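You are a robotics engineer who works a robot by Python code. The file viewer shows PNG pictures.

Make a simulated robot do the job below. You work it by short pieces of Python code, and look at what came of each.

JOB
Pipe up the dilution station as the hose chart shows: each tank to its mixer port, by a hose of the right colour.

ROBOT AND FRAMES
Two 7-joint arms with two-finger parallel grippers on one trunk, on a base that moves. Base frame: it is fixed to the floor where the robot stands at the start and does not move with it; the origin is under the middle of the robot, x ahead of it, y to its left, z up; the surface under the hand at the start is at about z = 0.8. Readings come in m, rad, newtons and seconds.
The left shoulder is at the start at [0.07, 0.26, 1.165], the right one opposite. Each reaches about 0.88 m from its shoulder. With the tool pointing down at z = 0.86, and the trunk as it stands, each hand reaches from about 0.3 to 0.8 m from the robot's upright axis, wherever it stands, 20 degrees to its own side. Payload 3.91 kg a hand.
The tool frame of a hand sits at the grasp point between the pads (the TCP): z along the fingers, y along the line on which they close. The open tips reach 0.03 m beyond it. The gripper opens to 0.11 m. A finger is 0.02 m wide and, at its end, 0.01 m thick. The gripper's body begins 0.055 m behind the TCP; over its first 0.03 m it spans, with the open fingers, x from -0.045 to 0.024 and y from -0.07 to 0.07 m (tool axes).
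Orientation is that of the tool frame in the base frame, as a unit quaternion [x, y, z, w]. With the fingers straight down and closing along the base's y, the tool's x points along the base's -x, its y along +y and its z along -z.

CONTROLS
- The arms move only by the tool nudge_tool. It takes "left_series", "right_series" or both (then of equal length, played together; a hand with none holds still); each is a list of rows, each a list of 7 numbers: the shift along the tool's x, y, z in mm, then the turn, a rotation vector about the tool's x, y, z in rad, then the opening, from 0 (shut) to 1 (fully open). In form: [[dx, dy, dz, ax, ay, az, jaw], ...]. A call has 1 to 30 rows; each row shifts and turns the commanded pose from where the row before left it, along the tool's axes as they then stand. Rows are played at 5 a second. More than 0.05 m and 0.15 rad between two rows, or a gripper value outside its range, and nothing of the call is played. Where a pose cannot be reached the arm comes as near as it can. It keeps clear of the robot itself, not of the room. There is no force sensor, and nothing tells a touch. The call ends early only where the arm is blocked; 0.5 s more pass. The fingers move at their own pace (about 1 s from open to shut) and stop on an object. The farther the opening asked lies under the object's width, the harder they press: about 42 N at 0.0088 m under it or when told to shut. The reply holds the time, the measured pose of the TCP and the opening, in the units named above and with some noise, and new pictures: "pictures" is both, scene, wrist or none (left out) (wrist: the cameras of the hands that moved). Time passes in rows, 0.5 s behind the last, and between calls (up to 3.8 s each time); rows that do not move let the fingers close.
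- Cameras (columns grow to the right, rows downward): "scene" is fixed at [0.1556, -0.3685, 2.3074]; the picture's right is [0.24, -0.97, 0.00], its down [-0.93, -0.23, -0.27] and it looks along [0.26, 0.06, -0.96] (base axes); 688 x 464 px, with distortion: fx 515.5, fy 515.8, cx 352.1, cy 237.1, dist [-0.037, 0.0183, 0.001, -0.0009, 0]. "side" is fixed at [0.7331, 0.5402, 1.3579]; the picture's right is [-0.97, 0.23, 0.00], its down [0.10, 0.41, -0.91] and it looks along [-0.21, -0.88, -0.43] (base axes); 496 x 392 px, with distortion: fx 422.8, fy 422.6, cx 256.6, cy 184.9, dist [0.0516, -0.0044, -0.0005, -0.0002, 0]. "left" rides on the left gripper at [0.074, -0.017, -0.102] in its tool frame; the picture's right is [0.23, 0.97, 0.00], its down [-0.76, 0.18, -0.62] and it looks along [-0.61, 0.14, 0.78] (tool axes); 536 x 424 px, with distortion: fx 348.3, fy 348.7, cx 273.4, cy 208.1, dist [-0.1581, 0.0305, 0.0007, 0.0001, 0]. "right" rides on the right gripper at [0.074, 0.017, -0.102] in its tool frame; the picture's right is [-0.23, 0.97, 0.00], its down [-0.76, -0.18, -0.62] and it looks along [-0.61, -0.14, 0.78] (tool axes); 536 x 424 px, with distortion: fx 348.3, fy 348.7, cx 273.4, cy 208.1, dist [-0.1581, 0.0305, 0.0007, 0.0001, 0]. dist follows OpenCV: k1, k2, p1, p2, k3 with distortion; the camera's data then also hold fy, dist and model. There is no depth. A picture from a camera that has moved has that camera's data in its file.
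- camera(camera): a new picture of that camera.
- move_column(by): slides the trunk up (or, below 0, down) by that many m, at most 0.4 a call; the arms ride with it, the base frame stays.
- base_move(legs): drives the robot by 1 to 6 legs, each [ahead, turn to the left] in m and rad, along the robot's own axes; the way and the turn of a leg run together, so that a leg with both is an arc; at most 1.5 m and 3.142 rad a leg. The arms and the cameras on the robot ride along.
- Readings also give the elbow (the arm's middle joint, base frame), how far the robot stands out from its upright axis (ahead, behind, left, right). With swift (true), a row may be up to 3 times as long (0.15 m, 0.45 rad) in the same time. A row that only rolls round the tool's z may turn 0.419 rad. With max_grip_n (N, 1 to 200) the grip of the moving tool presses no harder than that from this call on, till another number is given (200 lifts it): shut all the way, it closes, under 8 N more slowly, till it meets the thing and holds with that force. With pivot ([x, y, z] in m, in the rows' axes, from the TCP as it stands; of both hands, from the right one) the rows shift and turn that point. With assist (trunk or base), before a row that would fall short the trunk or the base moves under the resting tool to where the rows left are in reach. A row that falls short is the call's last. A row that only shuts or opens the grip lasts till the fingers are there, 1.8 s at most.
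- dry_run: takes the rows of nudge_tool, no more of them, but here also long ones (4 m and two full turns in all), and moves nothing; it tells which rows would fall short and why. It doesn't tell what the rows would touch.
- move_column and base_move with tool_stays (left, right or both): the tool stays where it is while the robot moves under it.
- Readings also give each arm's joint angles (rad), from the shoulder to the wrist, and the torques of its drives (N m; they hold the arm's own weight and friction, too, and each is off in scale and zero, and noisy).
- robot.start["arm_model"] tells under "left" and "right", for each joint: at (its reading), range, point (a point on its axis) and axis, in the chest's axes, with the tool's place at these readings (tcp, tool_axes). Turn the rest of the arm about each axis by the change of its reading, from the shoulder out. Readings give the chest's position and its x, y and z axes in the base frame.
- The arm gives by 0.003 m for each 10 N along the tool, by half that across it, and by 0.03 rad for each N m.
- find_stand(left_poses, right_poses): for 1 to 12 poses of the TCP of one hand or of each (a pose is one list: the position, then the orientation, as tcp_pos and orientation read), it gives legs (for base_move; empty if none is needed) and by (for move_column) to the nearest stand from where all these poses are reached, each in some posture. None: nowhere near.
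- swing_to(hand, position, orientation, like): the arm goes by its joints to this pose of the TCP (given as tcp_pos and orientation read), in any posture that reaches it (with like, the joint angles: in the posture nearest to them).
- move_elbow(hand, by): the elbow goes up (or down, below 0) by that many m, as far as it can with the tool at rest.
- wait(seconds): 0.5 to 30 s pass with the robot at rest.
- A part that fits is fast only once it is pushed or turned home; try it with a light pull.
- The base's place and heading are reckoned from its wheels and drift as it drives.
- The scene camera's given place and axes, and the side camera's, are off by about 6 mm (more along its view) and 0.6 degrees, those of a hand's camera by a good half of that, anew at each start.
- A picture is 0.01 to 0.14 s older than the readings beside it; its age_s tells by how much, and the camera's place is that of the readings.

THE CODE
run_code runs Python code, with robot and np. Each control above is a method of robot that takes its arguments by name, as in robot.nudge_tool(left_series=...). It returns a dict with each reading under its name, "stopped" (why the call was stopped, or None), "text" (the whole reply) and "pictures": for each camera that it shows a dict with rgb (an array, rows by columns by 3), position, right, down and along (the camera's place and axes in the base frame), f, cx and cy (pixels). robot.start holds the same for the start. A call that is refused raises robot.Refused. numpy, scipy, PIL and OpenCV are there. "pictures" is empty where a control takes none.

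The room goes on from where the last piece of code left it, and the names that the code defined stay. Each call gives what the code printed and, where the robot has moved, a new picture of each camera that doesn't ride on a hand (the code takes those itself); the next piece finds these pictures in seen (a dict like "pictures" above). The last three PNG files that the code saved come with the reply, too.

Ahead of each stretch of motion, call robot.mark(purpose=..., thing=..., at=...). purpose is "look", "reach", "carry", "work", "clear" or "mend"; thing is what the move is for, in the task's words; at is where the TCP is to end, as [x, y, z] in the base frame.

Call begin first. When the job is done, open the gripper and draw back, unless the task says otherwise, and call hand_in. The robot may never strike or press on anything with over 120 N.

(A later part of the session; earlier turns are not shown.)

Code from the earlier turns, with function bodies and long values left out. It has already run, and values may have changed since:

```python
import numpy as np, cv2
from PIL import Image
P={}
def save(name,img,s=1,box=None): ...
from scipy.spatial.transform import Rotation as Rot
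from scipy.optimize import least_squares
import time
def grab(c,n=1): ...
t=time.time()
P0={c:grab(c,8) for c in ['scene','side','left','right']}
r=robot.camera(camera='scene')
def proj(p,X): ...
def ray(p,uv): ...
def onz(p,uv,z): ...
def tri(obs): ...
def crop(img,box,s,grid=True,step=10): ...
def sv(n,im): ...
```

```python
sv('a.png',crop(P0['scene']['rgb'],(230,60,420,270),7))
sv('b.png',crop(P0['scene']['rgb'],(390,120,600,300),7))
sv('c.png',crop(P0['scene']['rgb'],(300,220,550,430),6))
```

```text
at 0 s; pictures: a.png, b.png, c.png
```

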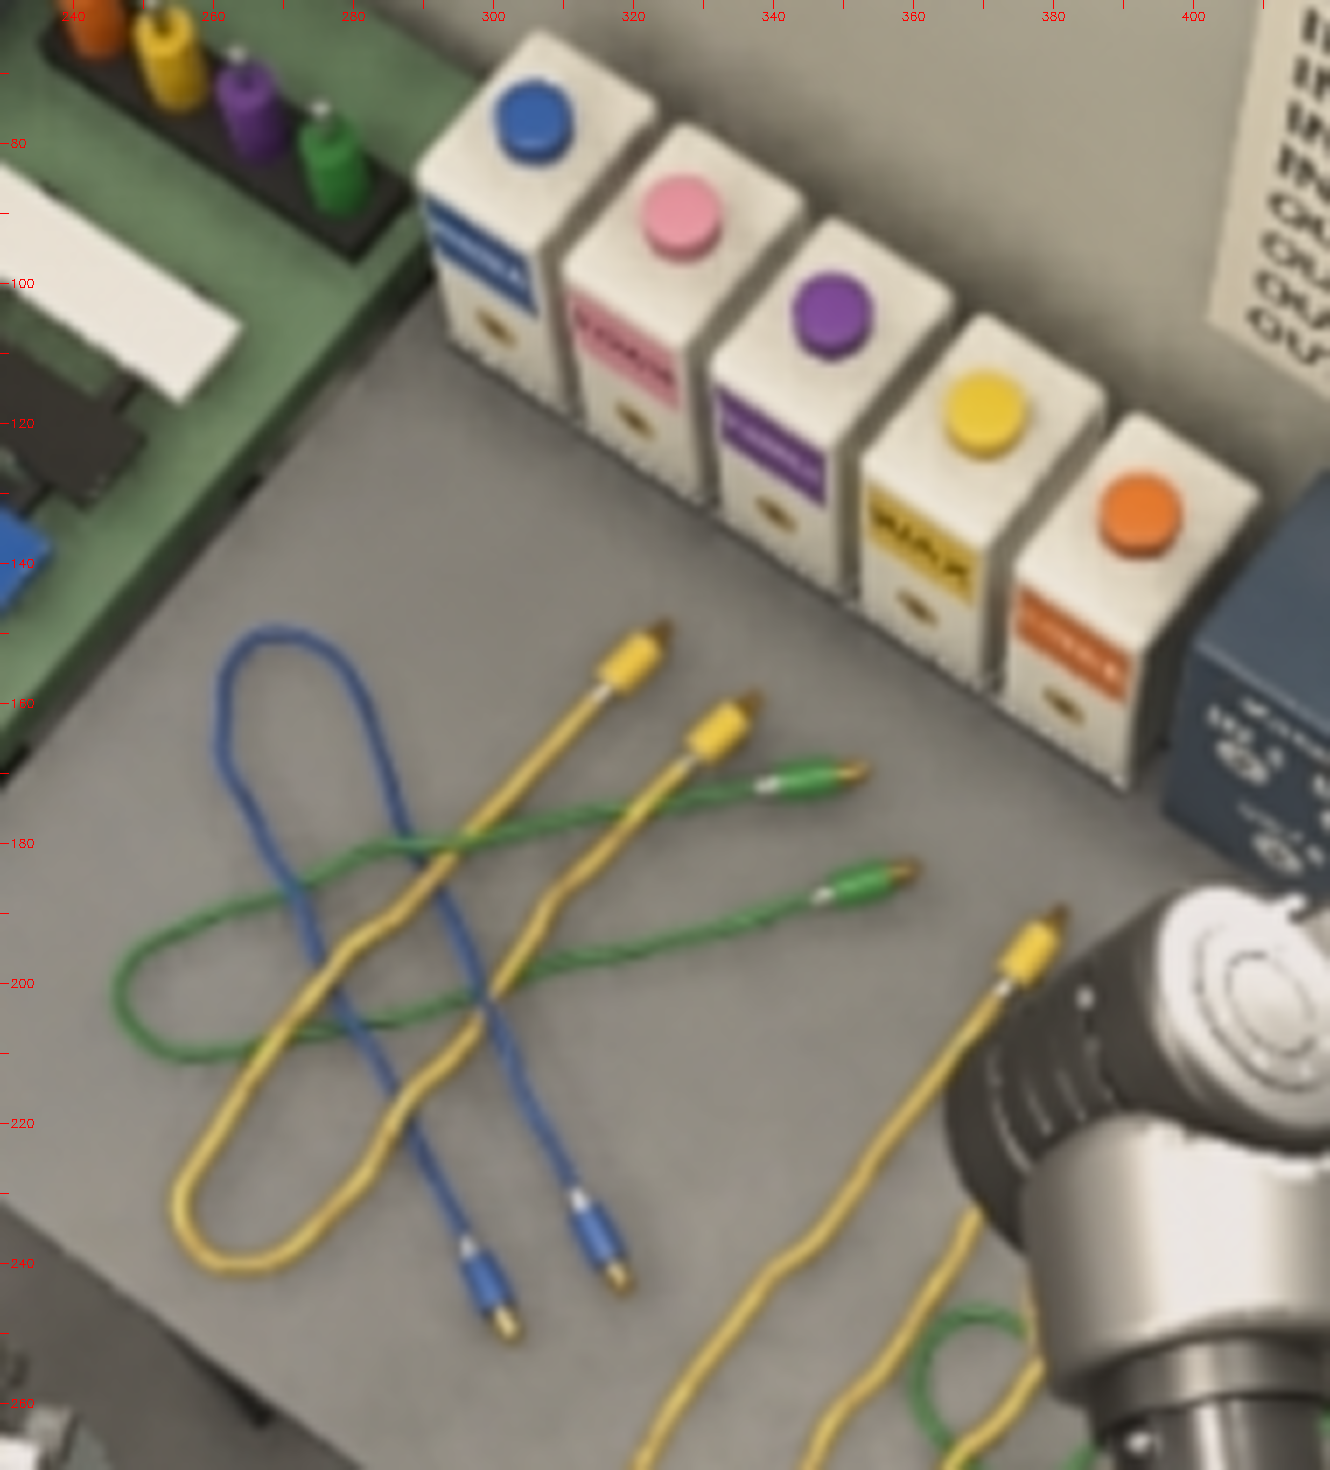

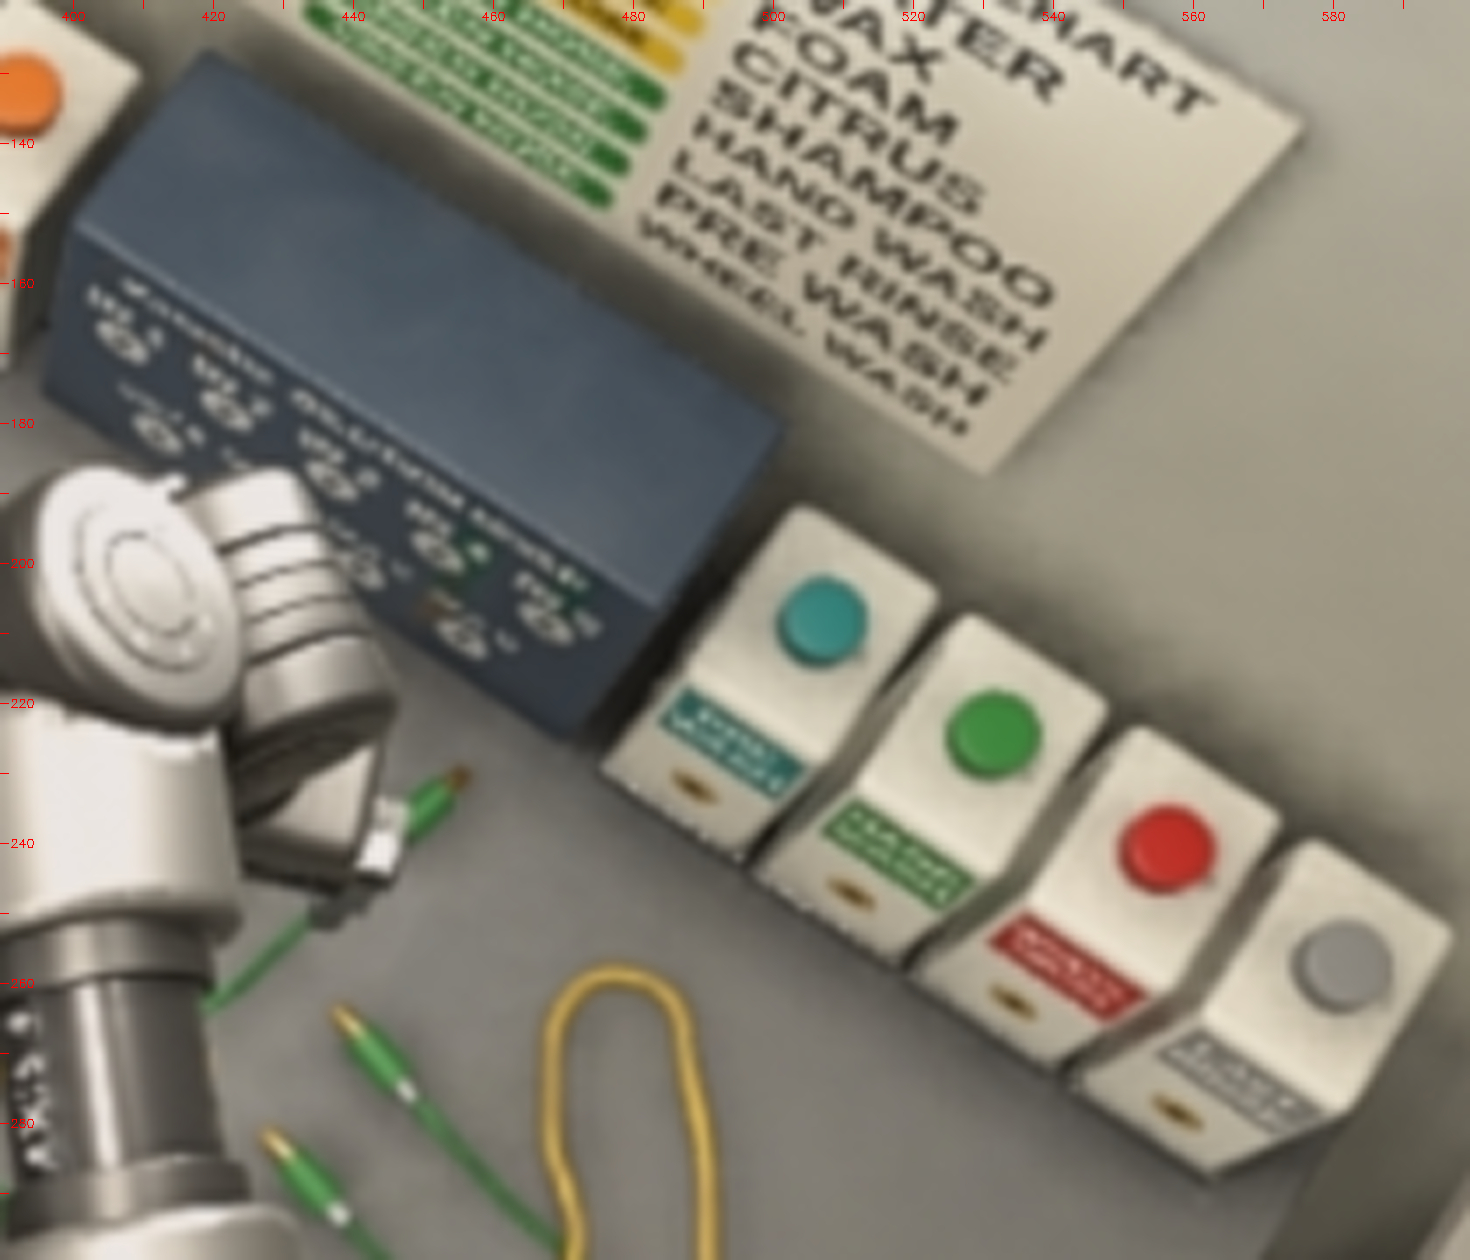

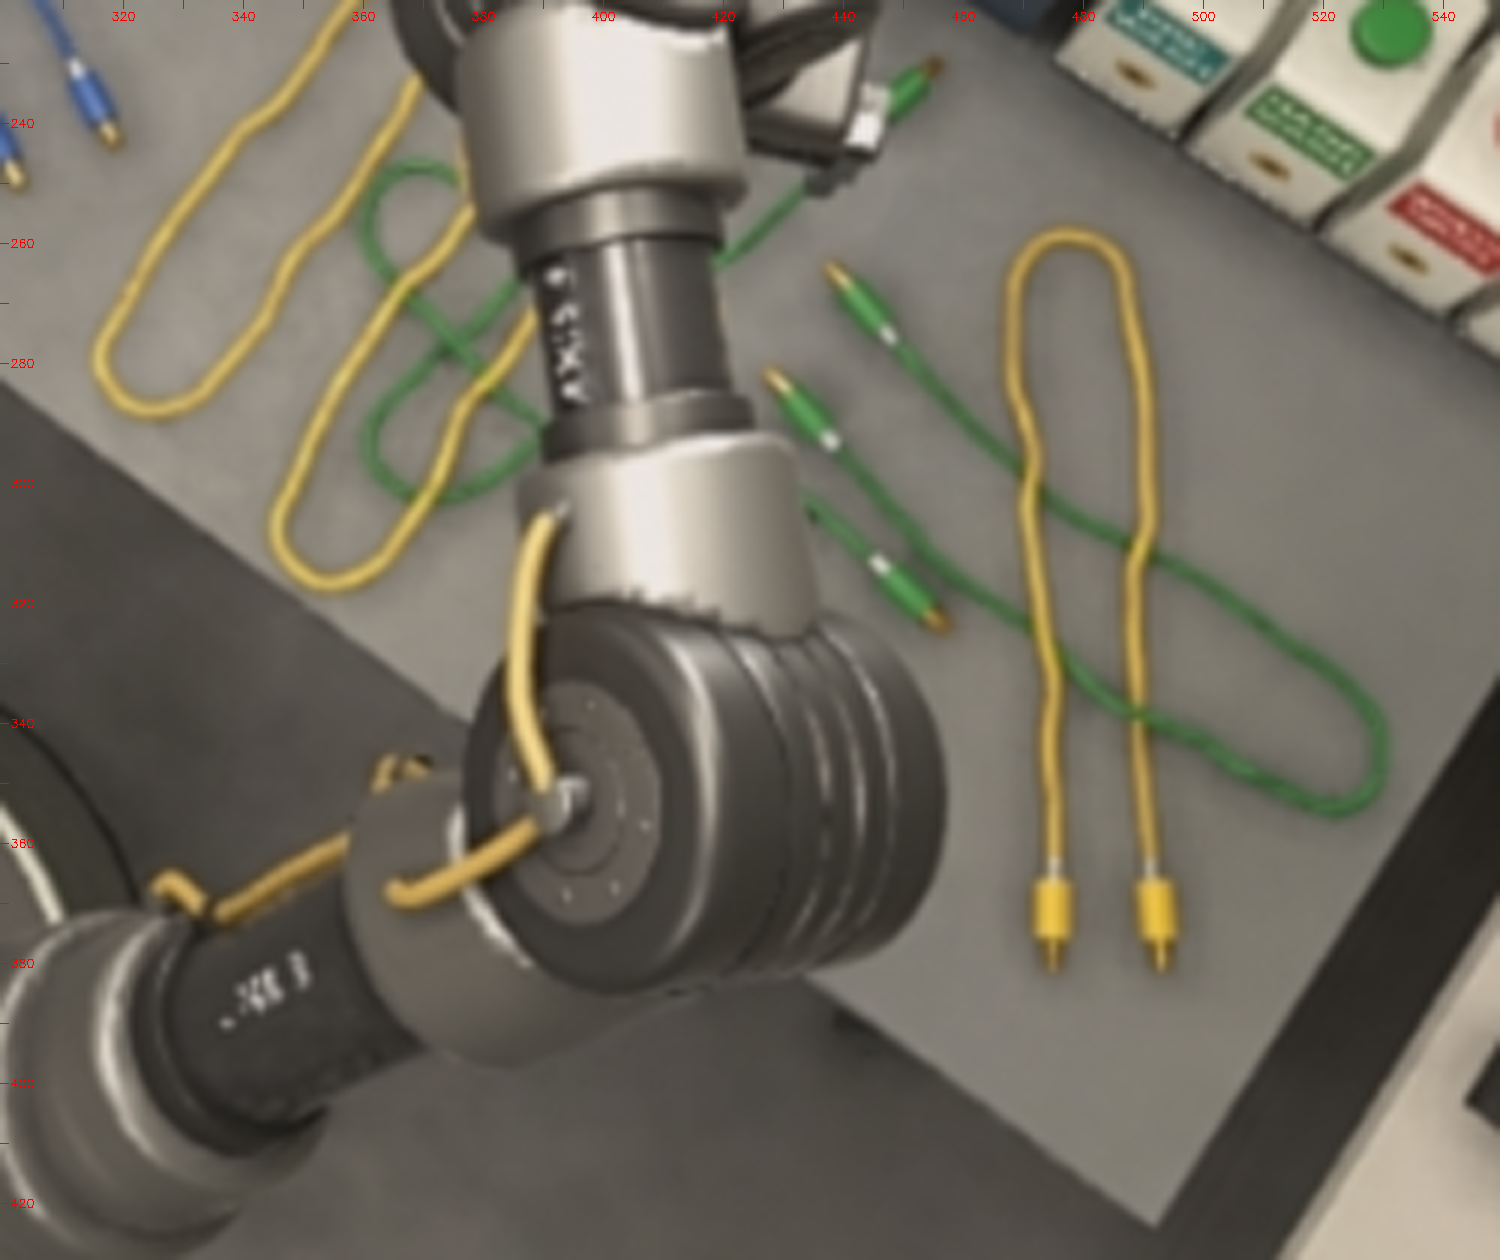

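```python
def cv(d,box,s): return {k:(box[0]+v[0]/s-0.5,box[1]+v[1]/s-0.5) for k,v in d.items()}
O={}
O['scene']={**cv(dict(WATER=(494,327),FOAM=(633,420),SHAMPOO=(775,513),WAX=(917,608),CITRUS=(1063,706),Y1a=(630,660),Y1b=(719,730),G1a=(808,778),G1b=(862,883),B1=(596,1234),B2=(487,1283),Y2a=(1030,952)),(230,60),7),
 **cv(dict(IN1=(121,341),IN2=(226,410),IN3=(331,482),IN4=(438,553),IN5=(545,626),OUTA=(157,432),OUTC=(360,571),OUTD=(462,640),PRE=(693,789),HAND=(852,895),WHEEL=(1013,1003),LAST=(1177,1113)),(390,120),7),
 **cv(dict(G4a=(861,304),G4b=(802,409),G3a=(908,594),Y4a=(1052,909),Y4b=(1157,909)),(300,220),6)}
O['side']=cv(dict(WATER=(226,990),FOAM=(333,850),SHAMPOO=(421,733),WAX=(495,637),CITRUS=(557,555),IN1=(604,388),IN2=(637,349),IN3=(667,315),IN4=(693,283),IN5=(718,253),OUTA=(632,462),OUTB=(661,423),OUTC=(689,387),OUTD=(714,355),PRE=(761,283),HAND=(790,245),WHEEL=(816,211),LAST=(839,181),
 Y1a=(578,851),Y1b=(626,777),G1a=(646,712),G1b=(726,664),B1=(1095,693),B2=(1174,733),Y2a=(743,584),Y2b=(768,537),Y3a=(824,492),Y3b=(839,452),G2a=(772,417),G2b=(809,387),G4a=(962,371),G4b=(1044,372),G3a=(1115,325),Y4a=(1237,264),Y4b=(1205,245)),(0,100),4)
O['right']=cv(dict(LAST=(65,483),WHEEL=(195,499),HAND=(332,516),PRE=(474,535),OUTD=(687,557),OUTC=(783,570),OUTB=(876,583),OUTA=(969,596),IN5=(621,627),IN4=(726,640),IN3=(830,654),IN2=(932,667),IN1=(1032,680),CITRUS=(1161,628),WAX=(1283,645),
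 G4b=(570,90),G4a=(575,221),G2b=(653,419),G2a=(740,454),Y3b=(832,372),Y3a=(933,381),Y2b=(1027,430),Y2a=(1120,446),B1=(1409,80)),(0,0),3)
O['left']=cv(dict(OUTA=(21,858),B1=(638,543),B2=(744,493),G1b=(478,856),G1a=(553,933),Y1b=(641,966),Y1a=(730,1013),Y3a=(116,672)),(0,0),4)
names=sorted(set(k for c in O for k in O[c]))
X0={}
for n in names:
    obs=[(P0[c],O[c][n]) for c in O if n in O[c]]
    X0[n],res=tri(obs)
def corr(p,d):
    # d: shift (cam axes), rotvec (cam axes)
    q=dict(p); R=np.array([p['right'],p['down'],p['along']])
    q['position']=p['position']+d[:3]@R
    R2=Rot.from_rotvec(d[3:]).as_matrix().T@R
    q['right'],q['down'],q['along']=R2
    return q
cams=['scene','side','left','right']
sig={'scene':np.array([.004,.004,.008,.006,.006,.006]),'side':np.array([.004,.004,.008,.006,.006,.006]),'left':np.array([.002,.002,.004,.004,.004,.004]),'right':np.array([.002,.002,.004,.004,.004,.004])}
def f(x):
    r=[]
    for i,c in enumerate(cams):
        d=x[6*i:6*i+6]; r+=list(d/sig[c]); q=corr(P0[c],d)
        ks=list(O[c]); Xs=np.array([x[24+3*names.index(k):27+3*names.index(k)] for k in ks])
        r+=list(((proj(q,Xs)-np.array([O[c][k] for k in ks]))/0.3).ravel())
    return np.array(r)
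x=np.r_[np.zeros(24),np.concatenate([X0[n] for n in names])]
s=least_squares(f,x,loss='soft_l1')
np.set_printoptions(precision=4,suppress=True,linewidth=160)
print(s.x[:24].reshape(4,6), np.sqrt(np.mean(s.fun**2)))
CC={c:s.x[6*i:6*i+6] for i,c in enumerate(cams)}
XB={n:s.x[24+3*i:27+3*i] for i,n in enumerate(names)}
ports=['WATER','FOAM','SHAMPOO','WAX','CITRUS','IN1','IN2','IN3','IN4','IN5','OUTA','OUTB','OUTC','OUTD','PRE','HAND','WHEEL','LAST']
tk=np.array([XB[n] for n in ports[:5]+ports[-4:]])
U=tk[-1]-tk[0]; print(U, np.degrees(np.arctan2(U[1],U[0])))
U[2]=0;U/=np.linalg.norm(U); V=np.array([-U[1],U[0],0]); print(U,V,np.degrees(np.arctan2(V[1],V[0])))
for n in ports+[n for n in names if n not in ports]:
    print(n,XB[n],'uv',np.array([XB[n]@U,XB[n]@V]))
```

```text
[[-0.0008  0.0004  0.001  -0.0056 -0.0043  0.002 ]
 [-0.0007  0.0007 -0.0054 -0.0036  0.0046  0.0008]
 [-0.0006  0.0008  0.0023 -0.001  -0.0008 -0.0023]
 [-0.0003 -0.0009 -0.0042 -0.0006  0.0018 -0.0031]] 6.0518192620836295
[-0.3543 -0.868  -0.0055] -112.20265606536222
[-0.3779 -0.9259  0.    ] [ 0.9259 -0.3779  0.    ] -22.202656065362216
WATER [ 0.9182 -0.0037  0.8511] uv [-0.3435  0.8515]
FOAM [ 0.8891 -0.0763  0.8496] uv [-0.2653  0.852 ]
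SHAMPOO [ 0.8596 -0.1493  0.8495] uv [-0.1866  0.8523]
WAX [ 0.8296 -0.2215  0.849 ] uv [-0.1084  0.8518]
CITRUS [ 0.7998 -0.2943  0.8487] uv [-0.0298  0.8517]
IN1 [ 0.7671 -0.3753  0.9086] uv [0.0576 0.8521]
IN2 [ 0.7467 -0.4243  0.9088] uv [0.1106 0.8517]
IN3 [ 0.7266 -0.4727  0.9085] uv [0.1631 0.8514]
IN4 [ 0.7069 -0.5213  0.9081] uv [0.2155 0.8514]
IN5 [ 0.6867 -0.5695  0.9087] uv [0.2677 0.851 ]
OUTA [ 0.7562 -0.4     0.844 ] uv [0.0846 0.8513]
OUTB [ 0.7367 -0.4486  0.8431] uv [0.137  0.8516]
OUTC [ 0.7164 -0.4967  0.8432] uv [0.1891 0.851 ]
OUTD [ 0.6968 -0.5455  0.8422] uv [0.2418 0.8512]
PRE [ 0.6531 -0.652   0.8477] uv [0.3568 0.8511]
HAND [ 0.6232 -0.7248  0.8471] uv [0.4355 0.8509]
WHEEL [ 0.5935 -0.7978  0.8467] uv [0.5144 0.851 ]
LAST [ 0.5639 -0.8717  0.8456] uv [0.594  0.8515]
B1 [ 0.5297 -0.153   0.81  ] uv [-0.0585  0.5483]
B2 [ 0.4984 -0.1123  0.8097] uv [-0.0844  0.5039]
G1a [ 0.7569 -0.1896  0.8108] uv [-0.1105  0.7724]
G1b [ 0.7151 -0.2256  0.8091] uv [-0.0613  0.7473]
G2a [ 0.6609 -0.5077  0.8073] uv [0.2203 0.8037]
G2b [ 0.6295 -0.5474  0.8074] uv [0.269  0.7897]
G3a [ 0.3852 -0.5989  0.8075] uv [0.4089 0.5829]
G4a [ 0.5183 -0.551   0.8063] uv [0.3143 0.6881]
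G4b [ 0.4597 -0.5324  0.8076] uv [0.3192 0.6268]
Y1a [ 0.7928 -0.0972  0.8093] uv [-0.2096  0.7707]
Y1b [ 0.7699 -0.1446  0.8091] uv [-0.1571  0.7675]
Y2a [ 0.7002 -0.3036  0.808 ] uv [0.0166 0.763 ]
Y2b [ 0.6804 -0.3528  0.8071] uv [0.0695 0.7633]
Y3a [ 0.6409 -0.3975  0.8079] uv [0.1258 0.7436]
Y3b [ 0.6241 -0.4481  0.8078] uv [0.179  0.7472]
Y4a [ 0.2547 -0.6924  0.8084] uv [0.5448 0.4975]
Y4b [ 0.2664 -0.7407  0.8077] uv [0.5851 0.5266]
at 0 s; pictures: none, as the robot has not moved
```

```python
for c in cams:
    q=corr(P0[c],CC[c])
    print(c,{k:tuple(np.round(proj(q,XB[k])[0]-O[c][k],1)) for k in O[c] if np.abs(proj(q,XB[k])[0]-O[c][k]).max()>0.4})
Z=np.array([0,0,1.])
def W(u,v,z): return u*U+v*V+z*Z
def uvz(X): X=np.asarray(X); return np.stack([X@U,X@V,X[...,2]],-1)
def topview(p,z=0.805,u0=-0.45,u1=0.70,v0=0.35,v1=0.90,s=1400):
    uu,vv=np.meshgrid(u0+np.arange(int((u1-u0)*s))/s, v1-np.arange(int((v1-v0)*s))/s)
    X=uu[...,None]*U+vv[...,None]*V+z*Z
    px=proj(p,X.reshape(-1,3)).reshape(*uu.shape,2).astype(np.float32)
    R=np.array([p['right'],p['down'],p['along']]); c=(X-p['position'])@R.T
    bad=(c[...,2]<=0)|(np.hypot(c[...,0],c[...,1])>1.3*c[...,2]); px[bad]=-10
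    im=cv2.remap(p['rgb'],px[...,0],px[...,1],cv2.INTER_CUBIC)
    for u in np.arange(np.ceil(u0*20)/20,u1,0.05):
        x=int((u-u0)*s); cv2.line(im,(x,0),(x,8),(255,0,0),1); cv2.putText(im,'%.2f'%u,(x-16,20),0,0.4,(255,0,0),1)
    for v in np.arange(np.ceil(v0*20)/20,v1,0.05):
        y=int((v1-v)*s); cv2.line(im,(0,y),(8,y),(255,0,0),1); cv2.putText(im,'%.2f'%v,(10,y+4),0,0.4,(255,0,0),1)
    return im
sv('a.png',topview(corr(P0['scene'],CC['scene'])))
sv('b.png',topview(corr(P0['side'],CC['side'])))
a=topview(corr(P0['left'],CC['left'])); b=topview(corr(P0['right'],CC['right']))
sv('c.png',np.vstack([a,b]))
```

```text
scene {'OUTA': (np.float64(0.1), np.float64(0.4)), 'G4a': (np.float64(0.7), np.float64(0.4)), 'G4b': (np.float64(0.5), np.float64(0.4))}
side {'G1a': (np.float64(0.9), np.float64(0.5)), 'B1': (np.float64(-0.4), np.float64(0.1)), 'G2a': (np.float64(0.5), np.float64(0.2)), 'G2b': (np.float64(0.8), np.float64(0.2)), 'G4b': (np.float64(0.5), np.float64(-0.0)), 'G3a': (np.float64(0.7), np.float64(0.1))}
left {'OUTA': (np.float64(24.3), np.float64(10.5)), 'Y3a': (np.float64(-0.2), np.float64(-1.9))}
right {'B1': (np.float64(0.1), np.float64(-0.6))}
at 0 s; pictures: a.png, b.png, c.png
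```

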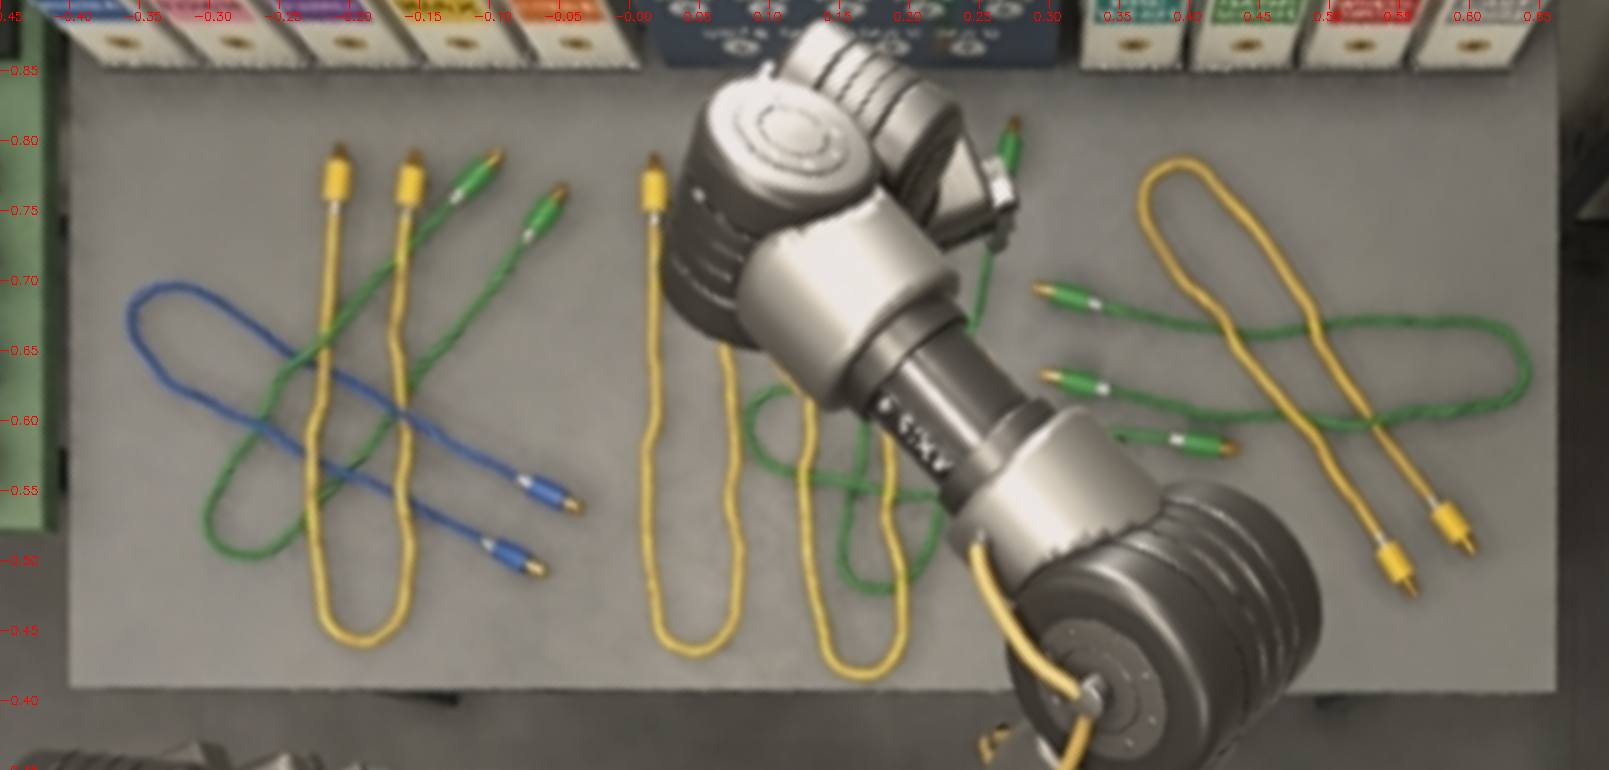

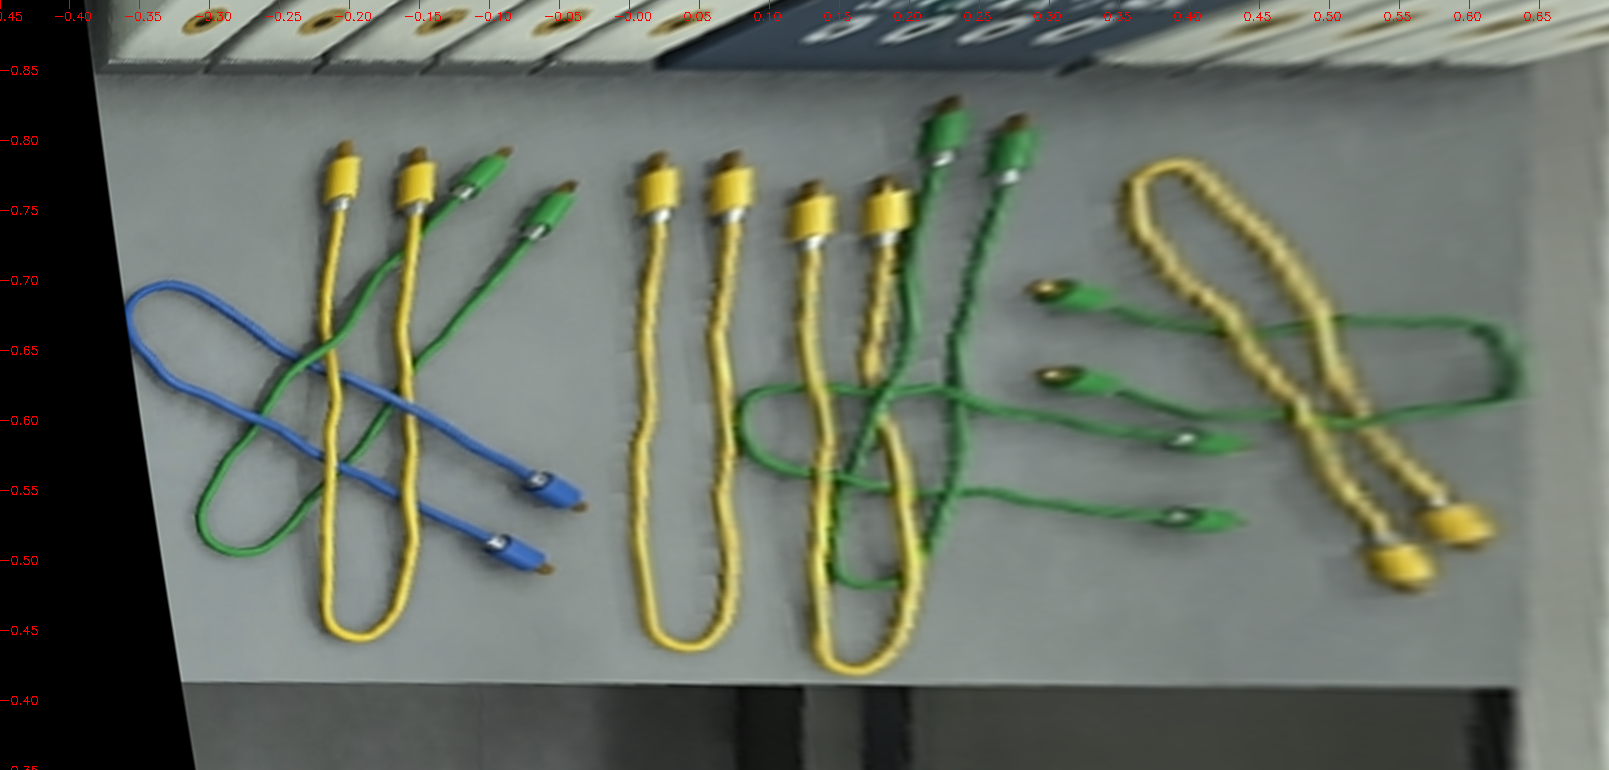

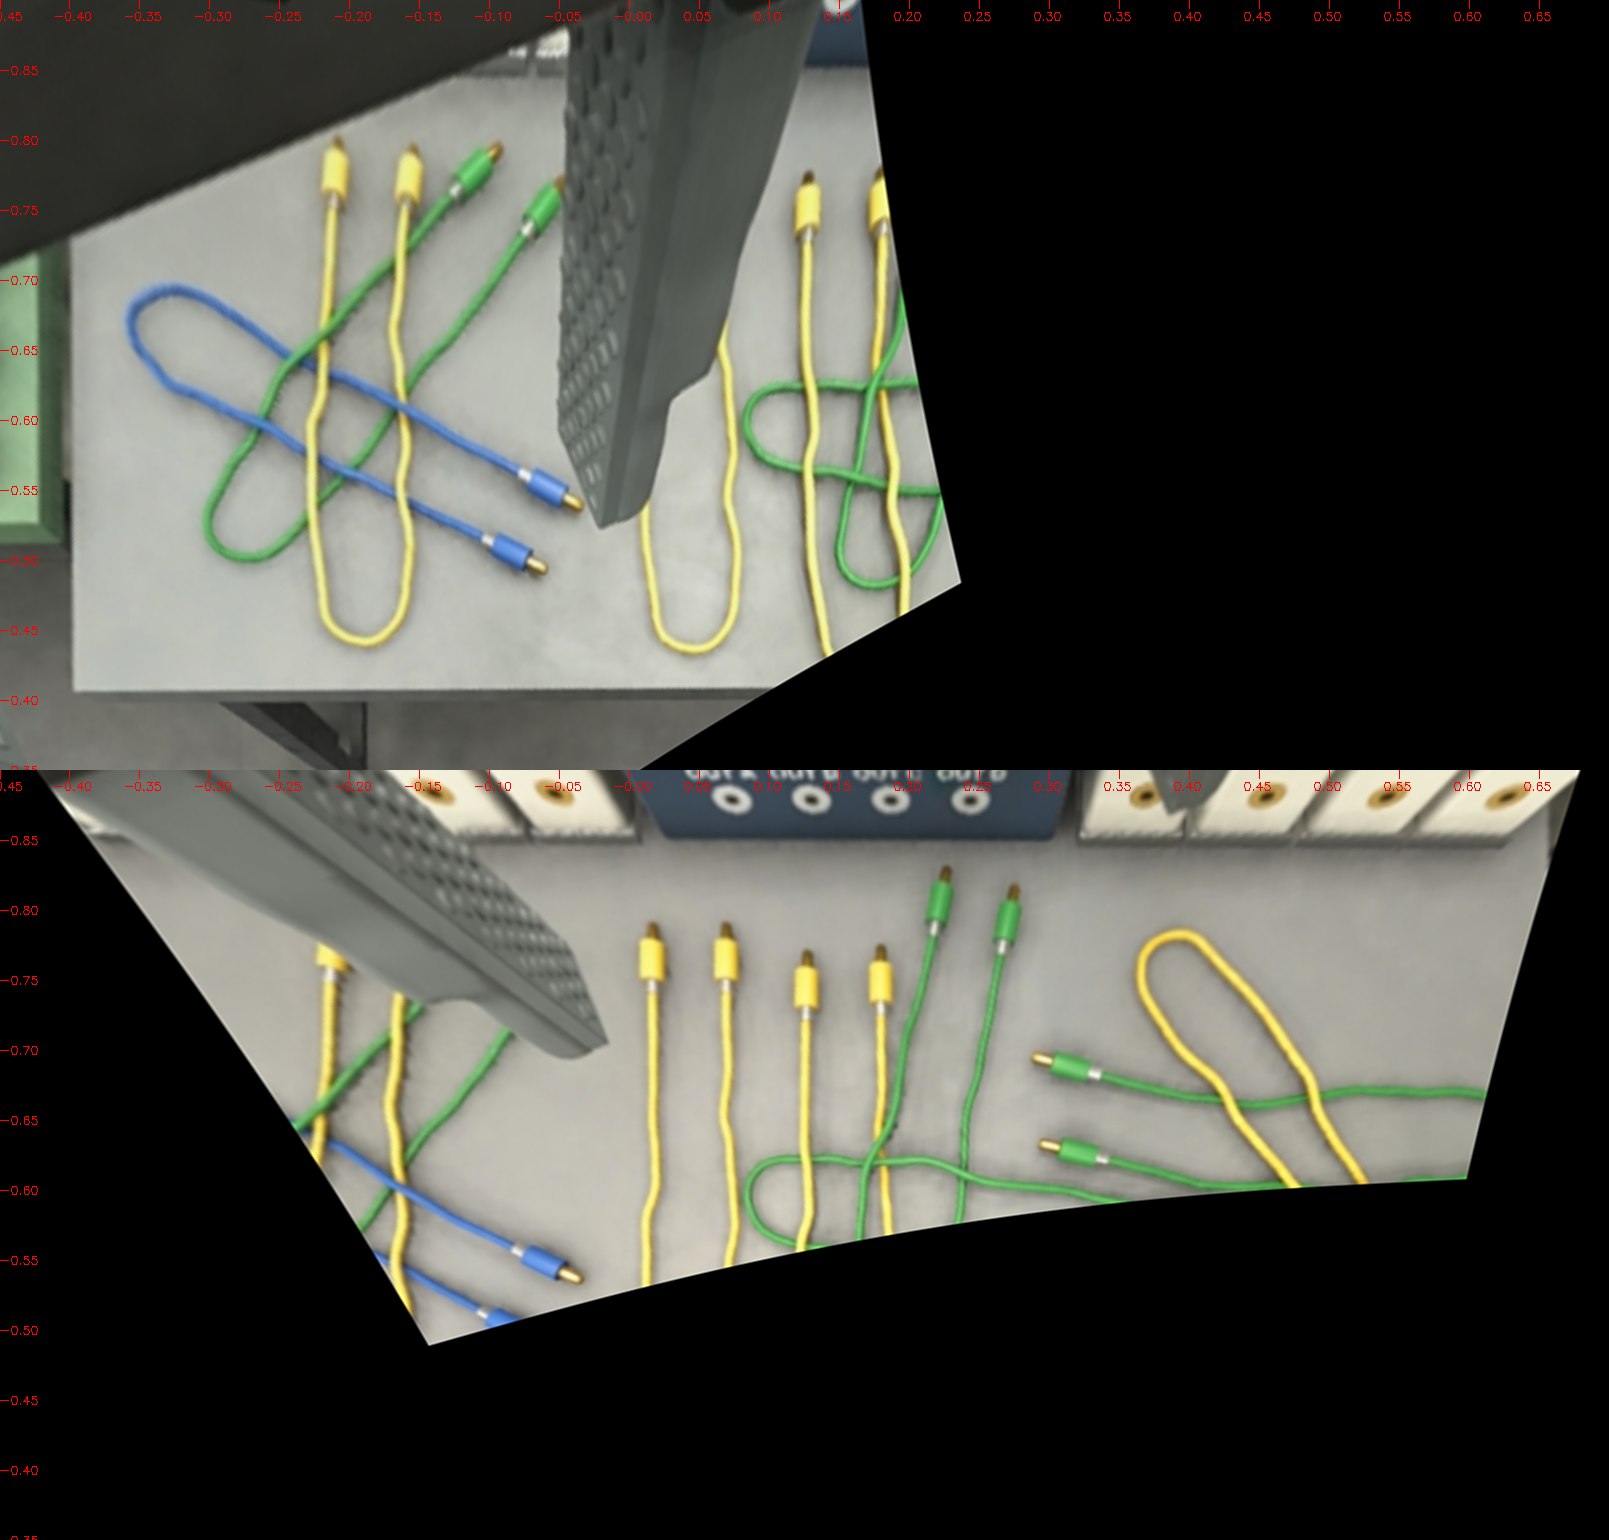

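```python
O['left']['OUTB']=O['left'].pop('OUTA'); O['left'].pop('Y3a')
print(proj(corr(P0['left'],CC['left']),[XB[k] for k in ['OUTA','OUTB','OUTC']]),O['left']['OUTB'])
s=least_squares(f,s.x,loss='soft_l1'); print(np.sqrt(np.mean(s.fun**2)))
CC={c:s.x[6*i:6*i+6] for i,c in enumerate(cams)}
XB={n:s.x[24+3*i:27+3*i] for i,n in enumerate(names)}
print(s.x[:24].reshape(4,6))
AM=robot.start['arm_model']
def rod(a,t):
    K=np.array([[0,-a[2],a[1]],[a[2],0,-a[0]],[-a[1],a[0],0]]); return np.eye(3)+np.sin(t)*K+(1-np.cos(t))*K@K
KM={}
for h in AM:
    m=AM[h]; ax=np.array(m['axis']); ax/=np.linalg.norm(ax,axis=1,keepdims=True)
    KM[h]=dict(at=np.array(m['at']),rng=np.array(m['range']),pt=np.array(m['point']),ax=ax,tcp=np.array(m['tcp']),R=Rot.from_matrix(np.array(m['tool_axes']).T).as_matrix())
def fk(h,q,full=False):
    m=KM[h]; R=np.eye(3); t=np.zeros(3); pts=[];axs=[]
    for i in range(7):
        p=R@m['pt'][i]+t; a=R@m['ax'][i]; pts.append(p);axs.append(a)
        Ri=rod(a,q[i]-m['at'][i]); R=Ri@R; t=Ri@(t-p)+p
    p=R@m['tcp']+t; Rt=R@m['R']
    if full: return p,Rt,np.array(pts),np.array(axs)
    return p,Rt
def ik(h,p,R,q0,it=60,center=0.05):
    q=q0.copy(); lo,hi=KM[h]['rng'].T; mid=(lo+hi)/2; half=(hi-lo)/2
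    for k in range(it):
        pp,RR,pts,axs=fk(h,q,True)
        e=np.r_[p-pp,0.3*Rot.from_matrix(R@RR.T).as_rotvec()]
        J=np.vstack([np.cross(axs,pp-pts).T,0.3*axs.T])
        Jp=J.T@np.linalg.inv(J@J.T+1e-4*np.eye(6))
        g=-((q-mid)/half)**5*center*(k<it-10)*4
        dq=Jp@e+(np.eye(7)-Jp@J)@g
        n=np.abs(dq).max()
        if n>0.3: dq*=0.3/n
        q=np.clip(q+dq,lo+0.02,hi-0.02)
    pp,RR=fk(h,q)
    return q,np.linalg.norm(p-pp)+0.3*np.linalg.norm(Rot.from_matrix(R@RR.T).as_rotvec())
for h in KM:
    pt=KM[h]['pt']; print(h,[round(np.linalg.norm(pt[i+1]-pt[i]),3) for i in range(6)],np.linalg.norm(pt[3]-pt[1]),np.linalg.norm(pt[5]-pt[3]),np.linalg.norm(pt[5]-KM[h]['tcp']))
TH=np.radians(30)
def Rgrip(yaw,th=None):
    # yaw: plug direction, measured from the wall normal V, positive to the left
    th=TH if th is None else th
    F=np.cos(yaw)*V-np.sin(yaw)*U
    z=np.sin(th)*F-np.cos(th)*Z; x=-np.cos(th)*F-np.sin(th)*Z
    return np.array([x,np.cross(z,x),z]).T
def Fdir(yaw): return np.cos(yaw)*V-np.sin(yaw)*U
def tochest(stand,p,R):
    u,v,hd,zc=stand; F=Fdir(hd); L=np.cross(Z,F); C=np.array([F,L,Z])
    return C@(p-W(u,v,zc)),C@R
yaws=dict(B1=-117,B2=-115,G1a=-43,G1b=-38,G2a=-11,G2b=-10,G3a=-98,G4a=78,G4b=80,Y1a=-3,Y1b=-3,Y2a=0,Y2b=0,Y3a=0,Y3b=0,Y4a=-148,Y4b=-142)
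def feas(stand,h,n):
    y=np.radians(yaws.get(n,0)); R=Rgrip(y)
    p=XB[n]+0.0245*Z-Fdir(y)*(0.015 if n in yaws else 0.028)
    pc,Rc=tochest(stand,p,R)
    q0=KM['right']['at'].copy() if h=='right' else KM['left']['at'].copy()
    q,e=ik(h,pc,Rc,q0)
    lo,hi=KM[h]['rng'].T
    return q,e,np.minimum(q-lo,hi-q).min()
stand=(0.125,0.14,0,1.1656)
for n in ports+list(yaws):
    print(n.ljust(8),' | '.join('%s e=%.3f m=%.2f'%(np.round(q,2),e,m) for q,e,m in [feas(stand,h,n) for h in ['left','right']]))
sv('a.png',crop(P0['scene']['rgb'],(0,160,460,464),3))
sv('b.png',crop(P0['side']['rgb'],(220,0,496,392),4))
```

```text
[[ 29.0292 224.5387]
 [  4.4256 212.2523]
 [-20.319  199.7455]] (4.75, 214.0)
0.6462748117343152
[[-0.0018 -0.0001  0.0007 -0.0058 -0.0033  0.0004]
 [ 0.0005  0.0019 -0.0065 -0.0029  0.0028  0.0009]
 [-0.001   0.0011  0.0021 -0.0011 -0.0003  0.002 ]
 [-0.0005 -0.0009 -0.004  -0.0016  0.0024 -0.0049]]
left [np.float64(0.072), np.float64(0.114), np.float64(0.267), np.float64(0.234), np.float64(0.078), np.float64(0.055)] 0.3797202391234894 0.2716143037470597 0.19000005263157166
right [np.float64(0.072), np.float64(0.114), np.float64(0.267), np.float64(0.234), np.float64(0.078), np.float64(0.055)] 0.37975677742470904 0.2612684634623934 0.19000002631578766
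WATER    [ 2.12  0.58 -2.55  1.4  -0.18  0.37 -2.98] e=0.507 m=0.02 | [-1.13  2.55  1.38  1.67 -1.45 -0.37  2.98] e=0.940 m=0.02
FOAM     [ 2.08  0.47 -2.55  1.5  -0.24  0.17 -2.98] e=0.414 m=0.02 | [-1.13  2.55  1.37  1.67 -1.45 -0.37  2.98] e=0.867 m=0.02
SHAMPOO  [ 2.04  0.34 -2.55  1.55 -0.3   0.03 -2.98] e=0.323 m=0.02 | [-1.13  2.55  1.36  1.67 -1.45 -0.38  2.98] e=0.794 m=0.02
WAX      [ 2.    0.18 -2.55  1.55 -0.37 -0.04 -2.98] e=0.235 m=0.02 | [-1.13  2.55  1.35  1.68 -1.45 -0.39  2.98] e=0.723 m=0.02
CITRUS   [ 1.96  0.03 -2.55  1.5  -0.45 -0.05 -2.98] e=0.154 m=0.02 | [-1.13  2.55  1.32  1.68 -1.41 -0.41  2.98] e=0.654 m=0.02
IN1      [ 2.04 -0.14 -2.55  1.42 -0.54  0.09 -2.98] e=0.068 m=0.02 | [-1.13  2.55  1.32  1.63 -1.32 -0.35  2.98] e=0.537 m=0.02
IN2      [ 2.02 -0.25 -2.55  1.3  -0.58  0.15 -2.98] e=0.040 m=0.02 | [-1.13  2.55  1.27  1.63 -1.23 -0.34  2.98] e=0.480 m=0.02
IN3      [ 1.97 -0.37 -2.55  1.15 -0.63  0.24 -2.98] e=0.028 m=0.02 | [-1.13  2.55  1.19  1.62 -1.13 -0.31  2.98] e=0.422 m=0.02
IN4      [ 1.91 -0.38 -2.55  0.94 -0.69  0.33 -2.98] e=0.101 m=0.02 | [-1.13  2.55  1.1   1.62 -1.02 -0.27  2.98] e=0.363 m=0.02
IN5      [ 1.83 -0.38 -2.55  0.73 -0.75  0.43 -2.98] e=0.220 m=0.02 | [-1.13  2.55  1.04  1.61 -0.96 -0.24  2.88] e=0.284 m=0.02
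OUTA     [ 1.89 -0.21 -2.55  1.3  -0.56  0.03 -2.98] e=0.071 m=0.02 | [-1.13  2.55  1.23  1.67 -1.23 -0.44  2.98] e=0.548 m=0.02
OUTB     [ 1.85 -0.32 -2.55  1.16 -0.61  0.11 -2.98] e=0.054 m=0.02 | [-1.13  2.55  1.16  1.65 -1.11 -0.42  2.98] e=0.494 m=0.02
OUTC     [ 1.79 -0.38 -2.55  0.97 -0.66  0.2  -2.98] e=0.059 m=0.02 | [-1.13  2.55  1.06  1.65 -0.98 -0.39  2.98] e=0.436 m=0.02
OUTD     [ 1.7  -0.38 -2.55  0.73 -0.73  0.31 -2.98] e=0.185 m=0.02 | [-1.13  2.55  0.95  1.63 -0.85 -0.34  2.96] e=0.376 m=0.02
PRE      [ 1.54 -0.38 -2.55  0.15 -0.22  0.84 -2.51] e=0.459 m=0.02 | [-1.13  2.55  0.8   1.59 -0.69 -0.24  2.74] e=0.219 m=0.02
HAND     [ 1.52 -0.38 -2.55  0.05 -0.15  0.88 -2.33] e=0.581 m=0.02 | [-1.13  2.55  0.66  1.55 -0.55 -0.15  2.62] e=0.133 m=0.02
WHEEL    [ 1.58 -0.38 -2.55  0.11 -0.07  0.85 -2.17] e=0.674 m=0.02 | [-1.13  2.55  0.49  1.48 -0.4  -0.05  2.52] e=0.073 m=0.02
LAST     [ 1.6  -0.38 -2.55  0.12 -0.05  0.81 -2.04] e=0.777 m=0.02 | [-1.13  2.48  0.4   1.36 -0.3   0.08  2.41] e=0.072 m=0.02
B1       [ 1.96  0.47 -2.55  1.94 -0.07  0.49 -2.98] e=0.785 m=0.02 | [-1.13  2.55  1.12  2.34 -1.45 -0.05  2.98] e=1.185 m=0.02
B2       [ 1.7   0.87 -2.21  2.15 -0.68  0.19 -2.98] e=0.762 m=0.02 | [-1.13  2.55  0.99  2.49 -1.45 -0.18  2.98] e=1.265 m=0.02
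G1a      [ 2.13  0.27 -2.55  1.7   0.14  0.35 -2.98] e=0.589 m=0.02 | [-1.13  2.55  1.25  1.76 -1.45 -0.31  2.98] e=0.747 m=0.02
G1b      [ 2.08  0.21 -2.55  1.8   0.05  0.08 -2.98] e=0.500 m=0.02 | [-1.13  2.55  1.23  1.85 -1.45 -0.32  2.98] e=0.688 m=0.02
G2a      [ 1.78 -0.38 -2.55  1.08 -0.54  0.1  -2.98] e=0.089 m=0.02 | [-1.13  2.55  1.14  1.75 -1.23 -0.49  2.98] e=0.409 m=0.02
G2b      [ 1.73 -0.38 -2.55  0.98 -0.63  0.13 -2.98] e=0.178 m=0.02 | [-1.13  2.55  1.05  1.78 -1.12 -0.5   2.98] e=0.348 m=0.02
G3a      [ 1.91 -0.38 -2.55  0.97  0.88  0.57 -2.98] e=0.558 m=0.02 | [-1.13  2.55  0.9   2.11 -1.45 -0.12  2.98] e=0.652 m=0.02
G4a      [ 1.65 -0.38 -2.55  0.26 -0.08  1.43 -1.03] e=0.535 m=0.02 | [-1.13  2.55  0.5   1.78 -0.11  0.2   1.44] e=0.117 m=0.02
G4b      [ 1.78 -0.38 -2.55  0.67 -0.76  1.14 -1.39] e=0.473 m=0.02 | [-1.13  2.55  0.43  1.98 -0.08  0.07  1.4 ] e=0.062 m=0.02
Y1a      [ 2.02  0.49 -2.55  1.77 -0.28 -0.16 -2.98] e=0.359 m=0.02 | [-1.13  2.55  1.3   1.85 -1.45 -0.39  2.98] e=0.756 m=0.02
Y1b      [ 1.99  0.38 -2.55  1.8  -0.32 -0.25 -2.98] e=0.291 m=0.02 | [-1.13  2.55  1.29  1.86 -1.45 -0.4   2.98] e=0.707 m=0.02
Y2a      [ 1.89 -0.03 -2.55  1.7  -0.59 -0.3  -2.98] e=0.036 m=0.02 | [-1.13  2.55  1.25  1.9  -1.45 -0.45  2.98] e=0.567 m=0.02
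Y2b      [ 1.85 -0.12 -2.49  1.6  -0.69 -0.26 -2.98] e=0.006 m=0.02 | [-1.13  2.55  1.22  1.9  -1.4  -0.48  2.98] e=0.521 m=0.02
Y3a      [ 1.78 -0.18 -2.31  1.53 -0.88 -0.29 -2.98] e=0.002 m=0.02 | [-1.13  2.55  1.17  1.96 -1.35 -0.51  2.98] e=0.456 m=0.02
Y3b      [ 1.76 -0.31 -2.31  1.36 -0.9  -0.19 -2.98] e=0.001 m=0.02 | [-1.13  2.55  1.12  1.94 -1.25 -0.55  2.98] e=0.405 m=0.02
Y4a      [ 1.28 -0.38 -2.55  0.26  0.24  1.41 -2.98] e=0.959 m=0.02 | [-1.13  2.55  0.8   1.93 -1.45  0.21  2.98] e=0.801 m=0.02
Y4b      [ 1.3  -0.38 -2.55  0.33  0.22  1.31 -2.98] e=0.950 m=0.02 | [-1.13  2.55  0.78  1.82 -1.45  0.11  2.98] e=0.754 m=0.02
at 0 s; pictures: a.png, b.png
```

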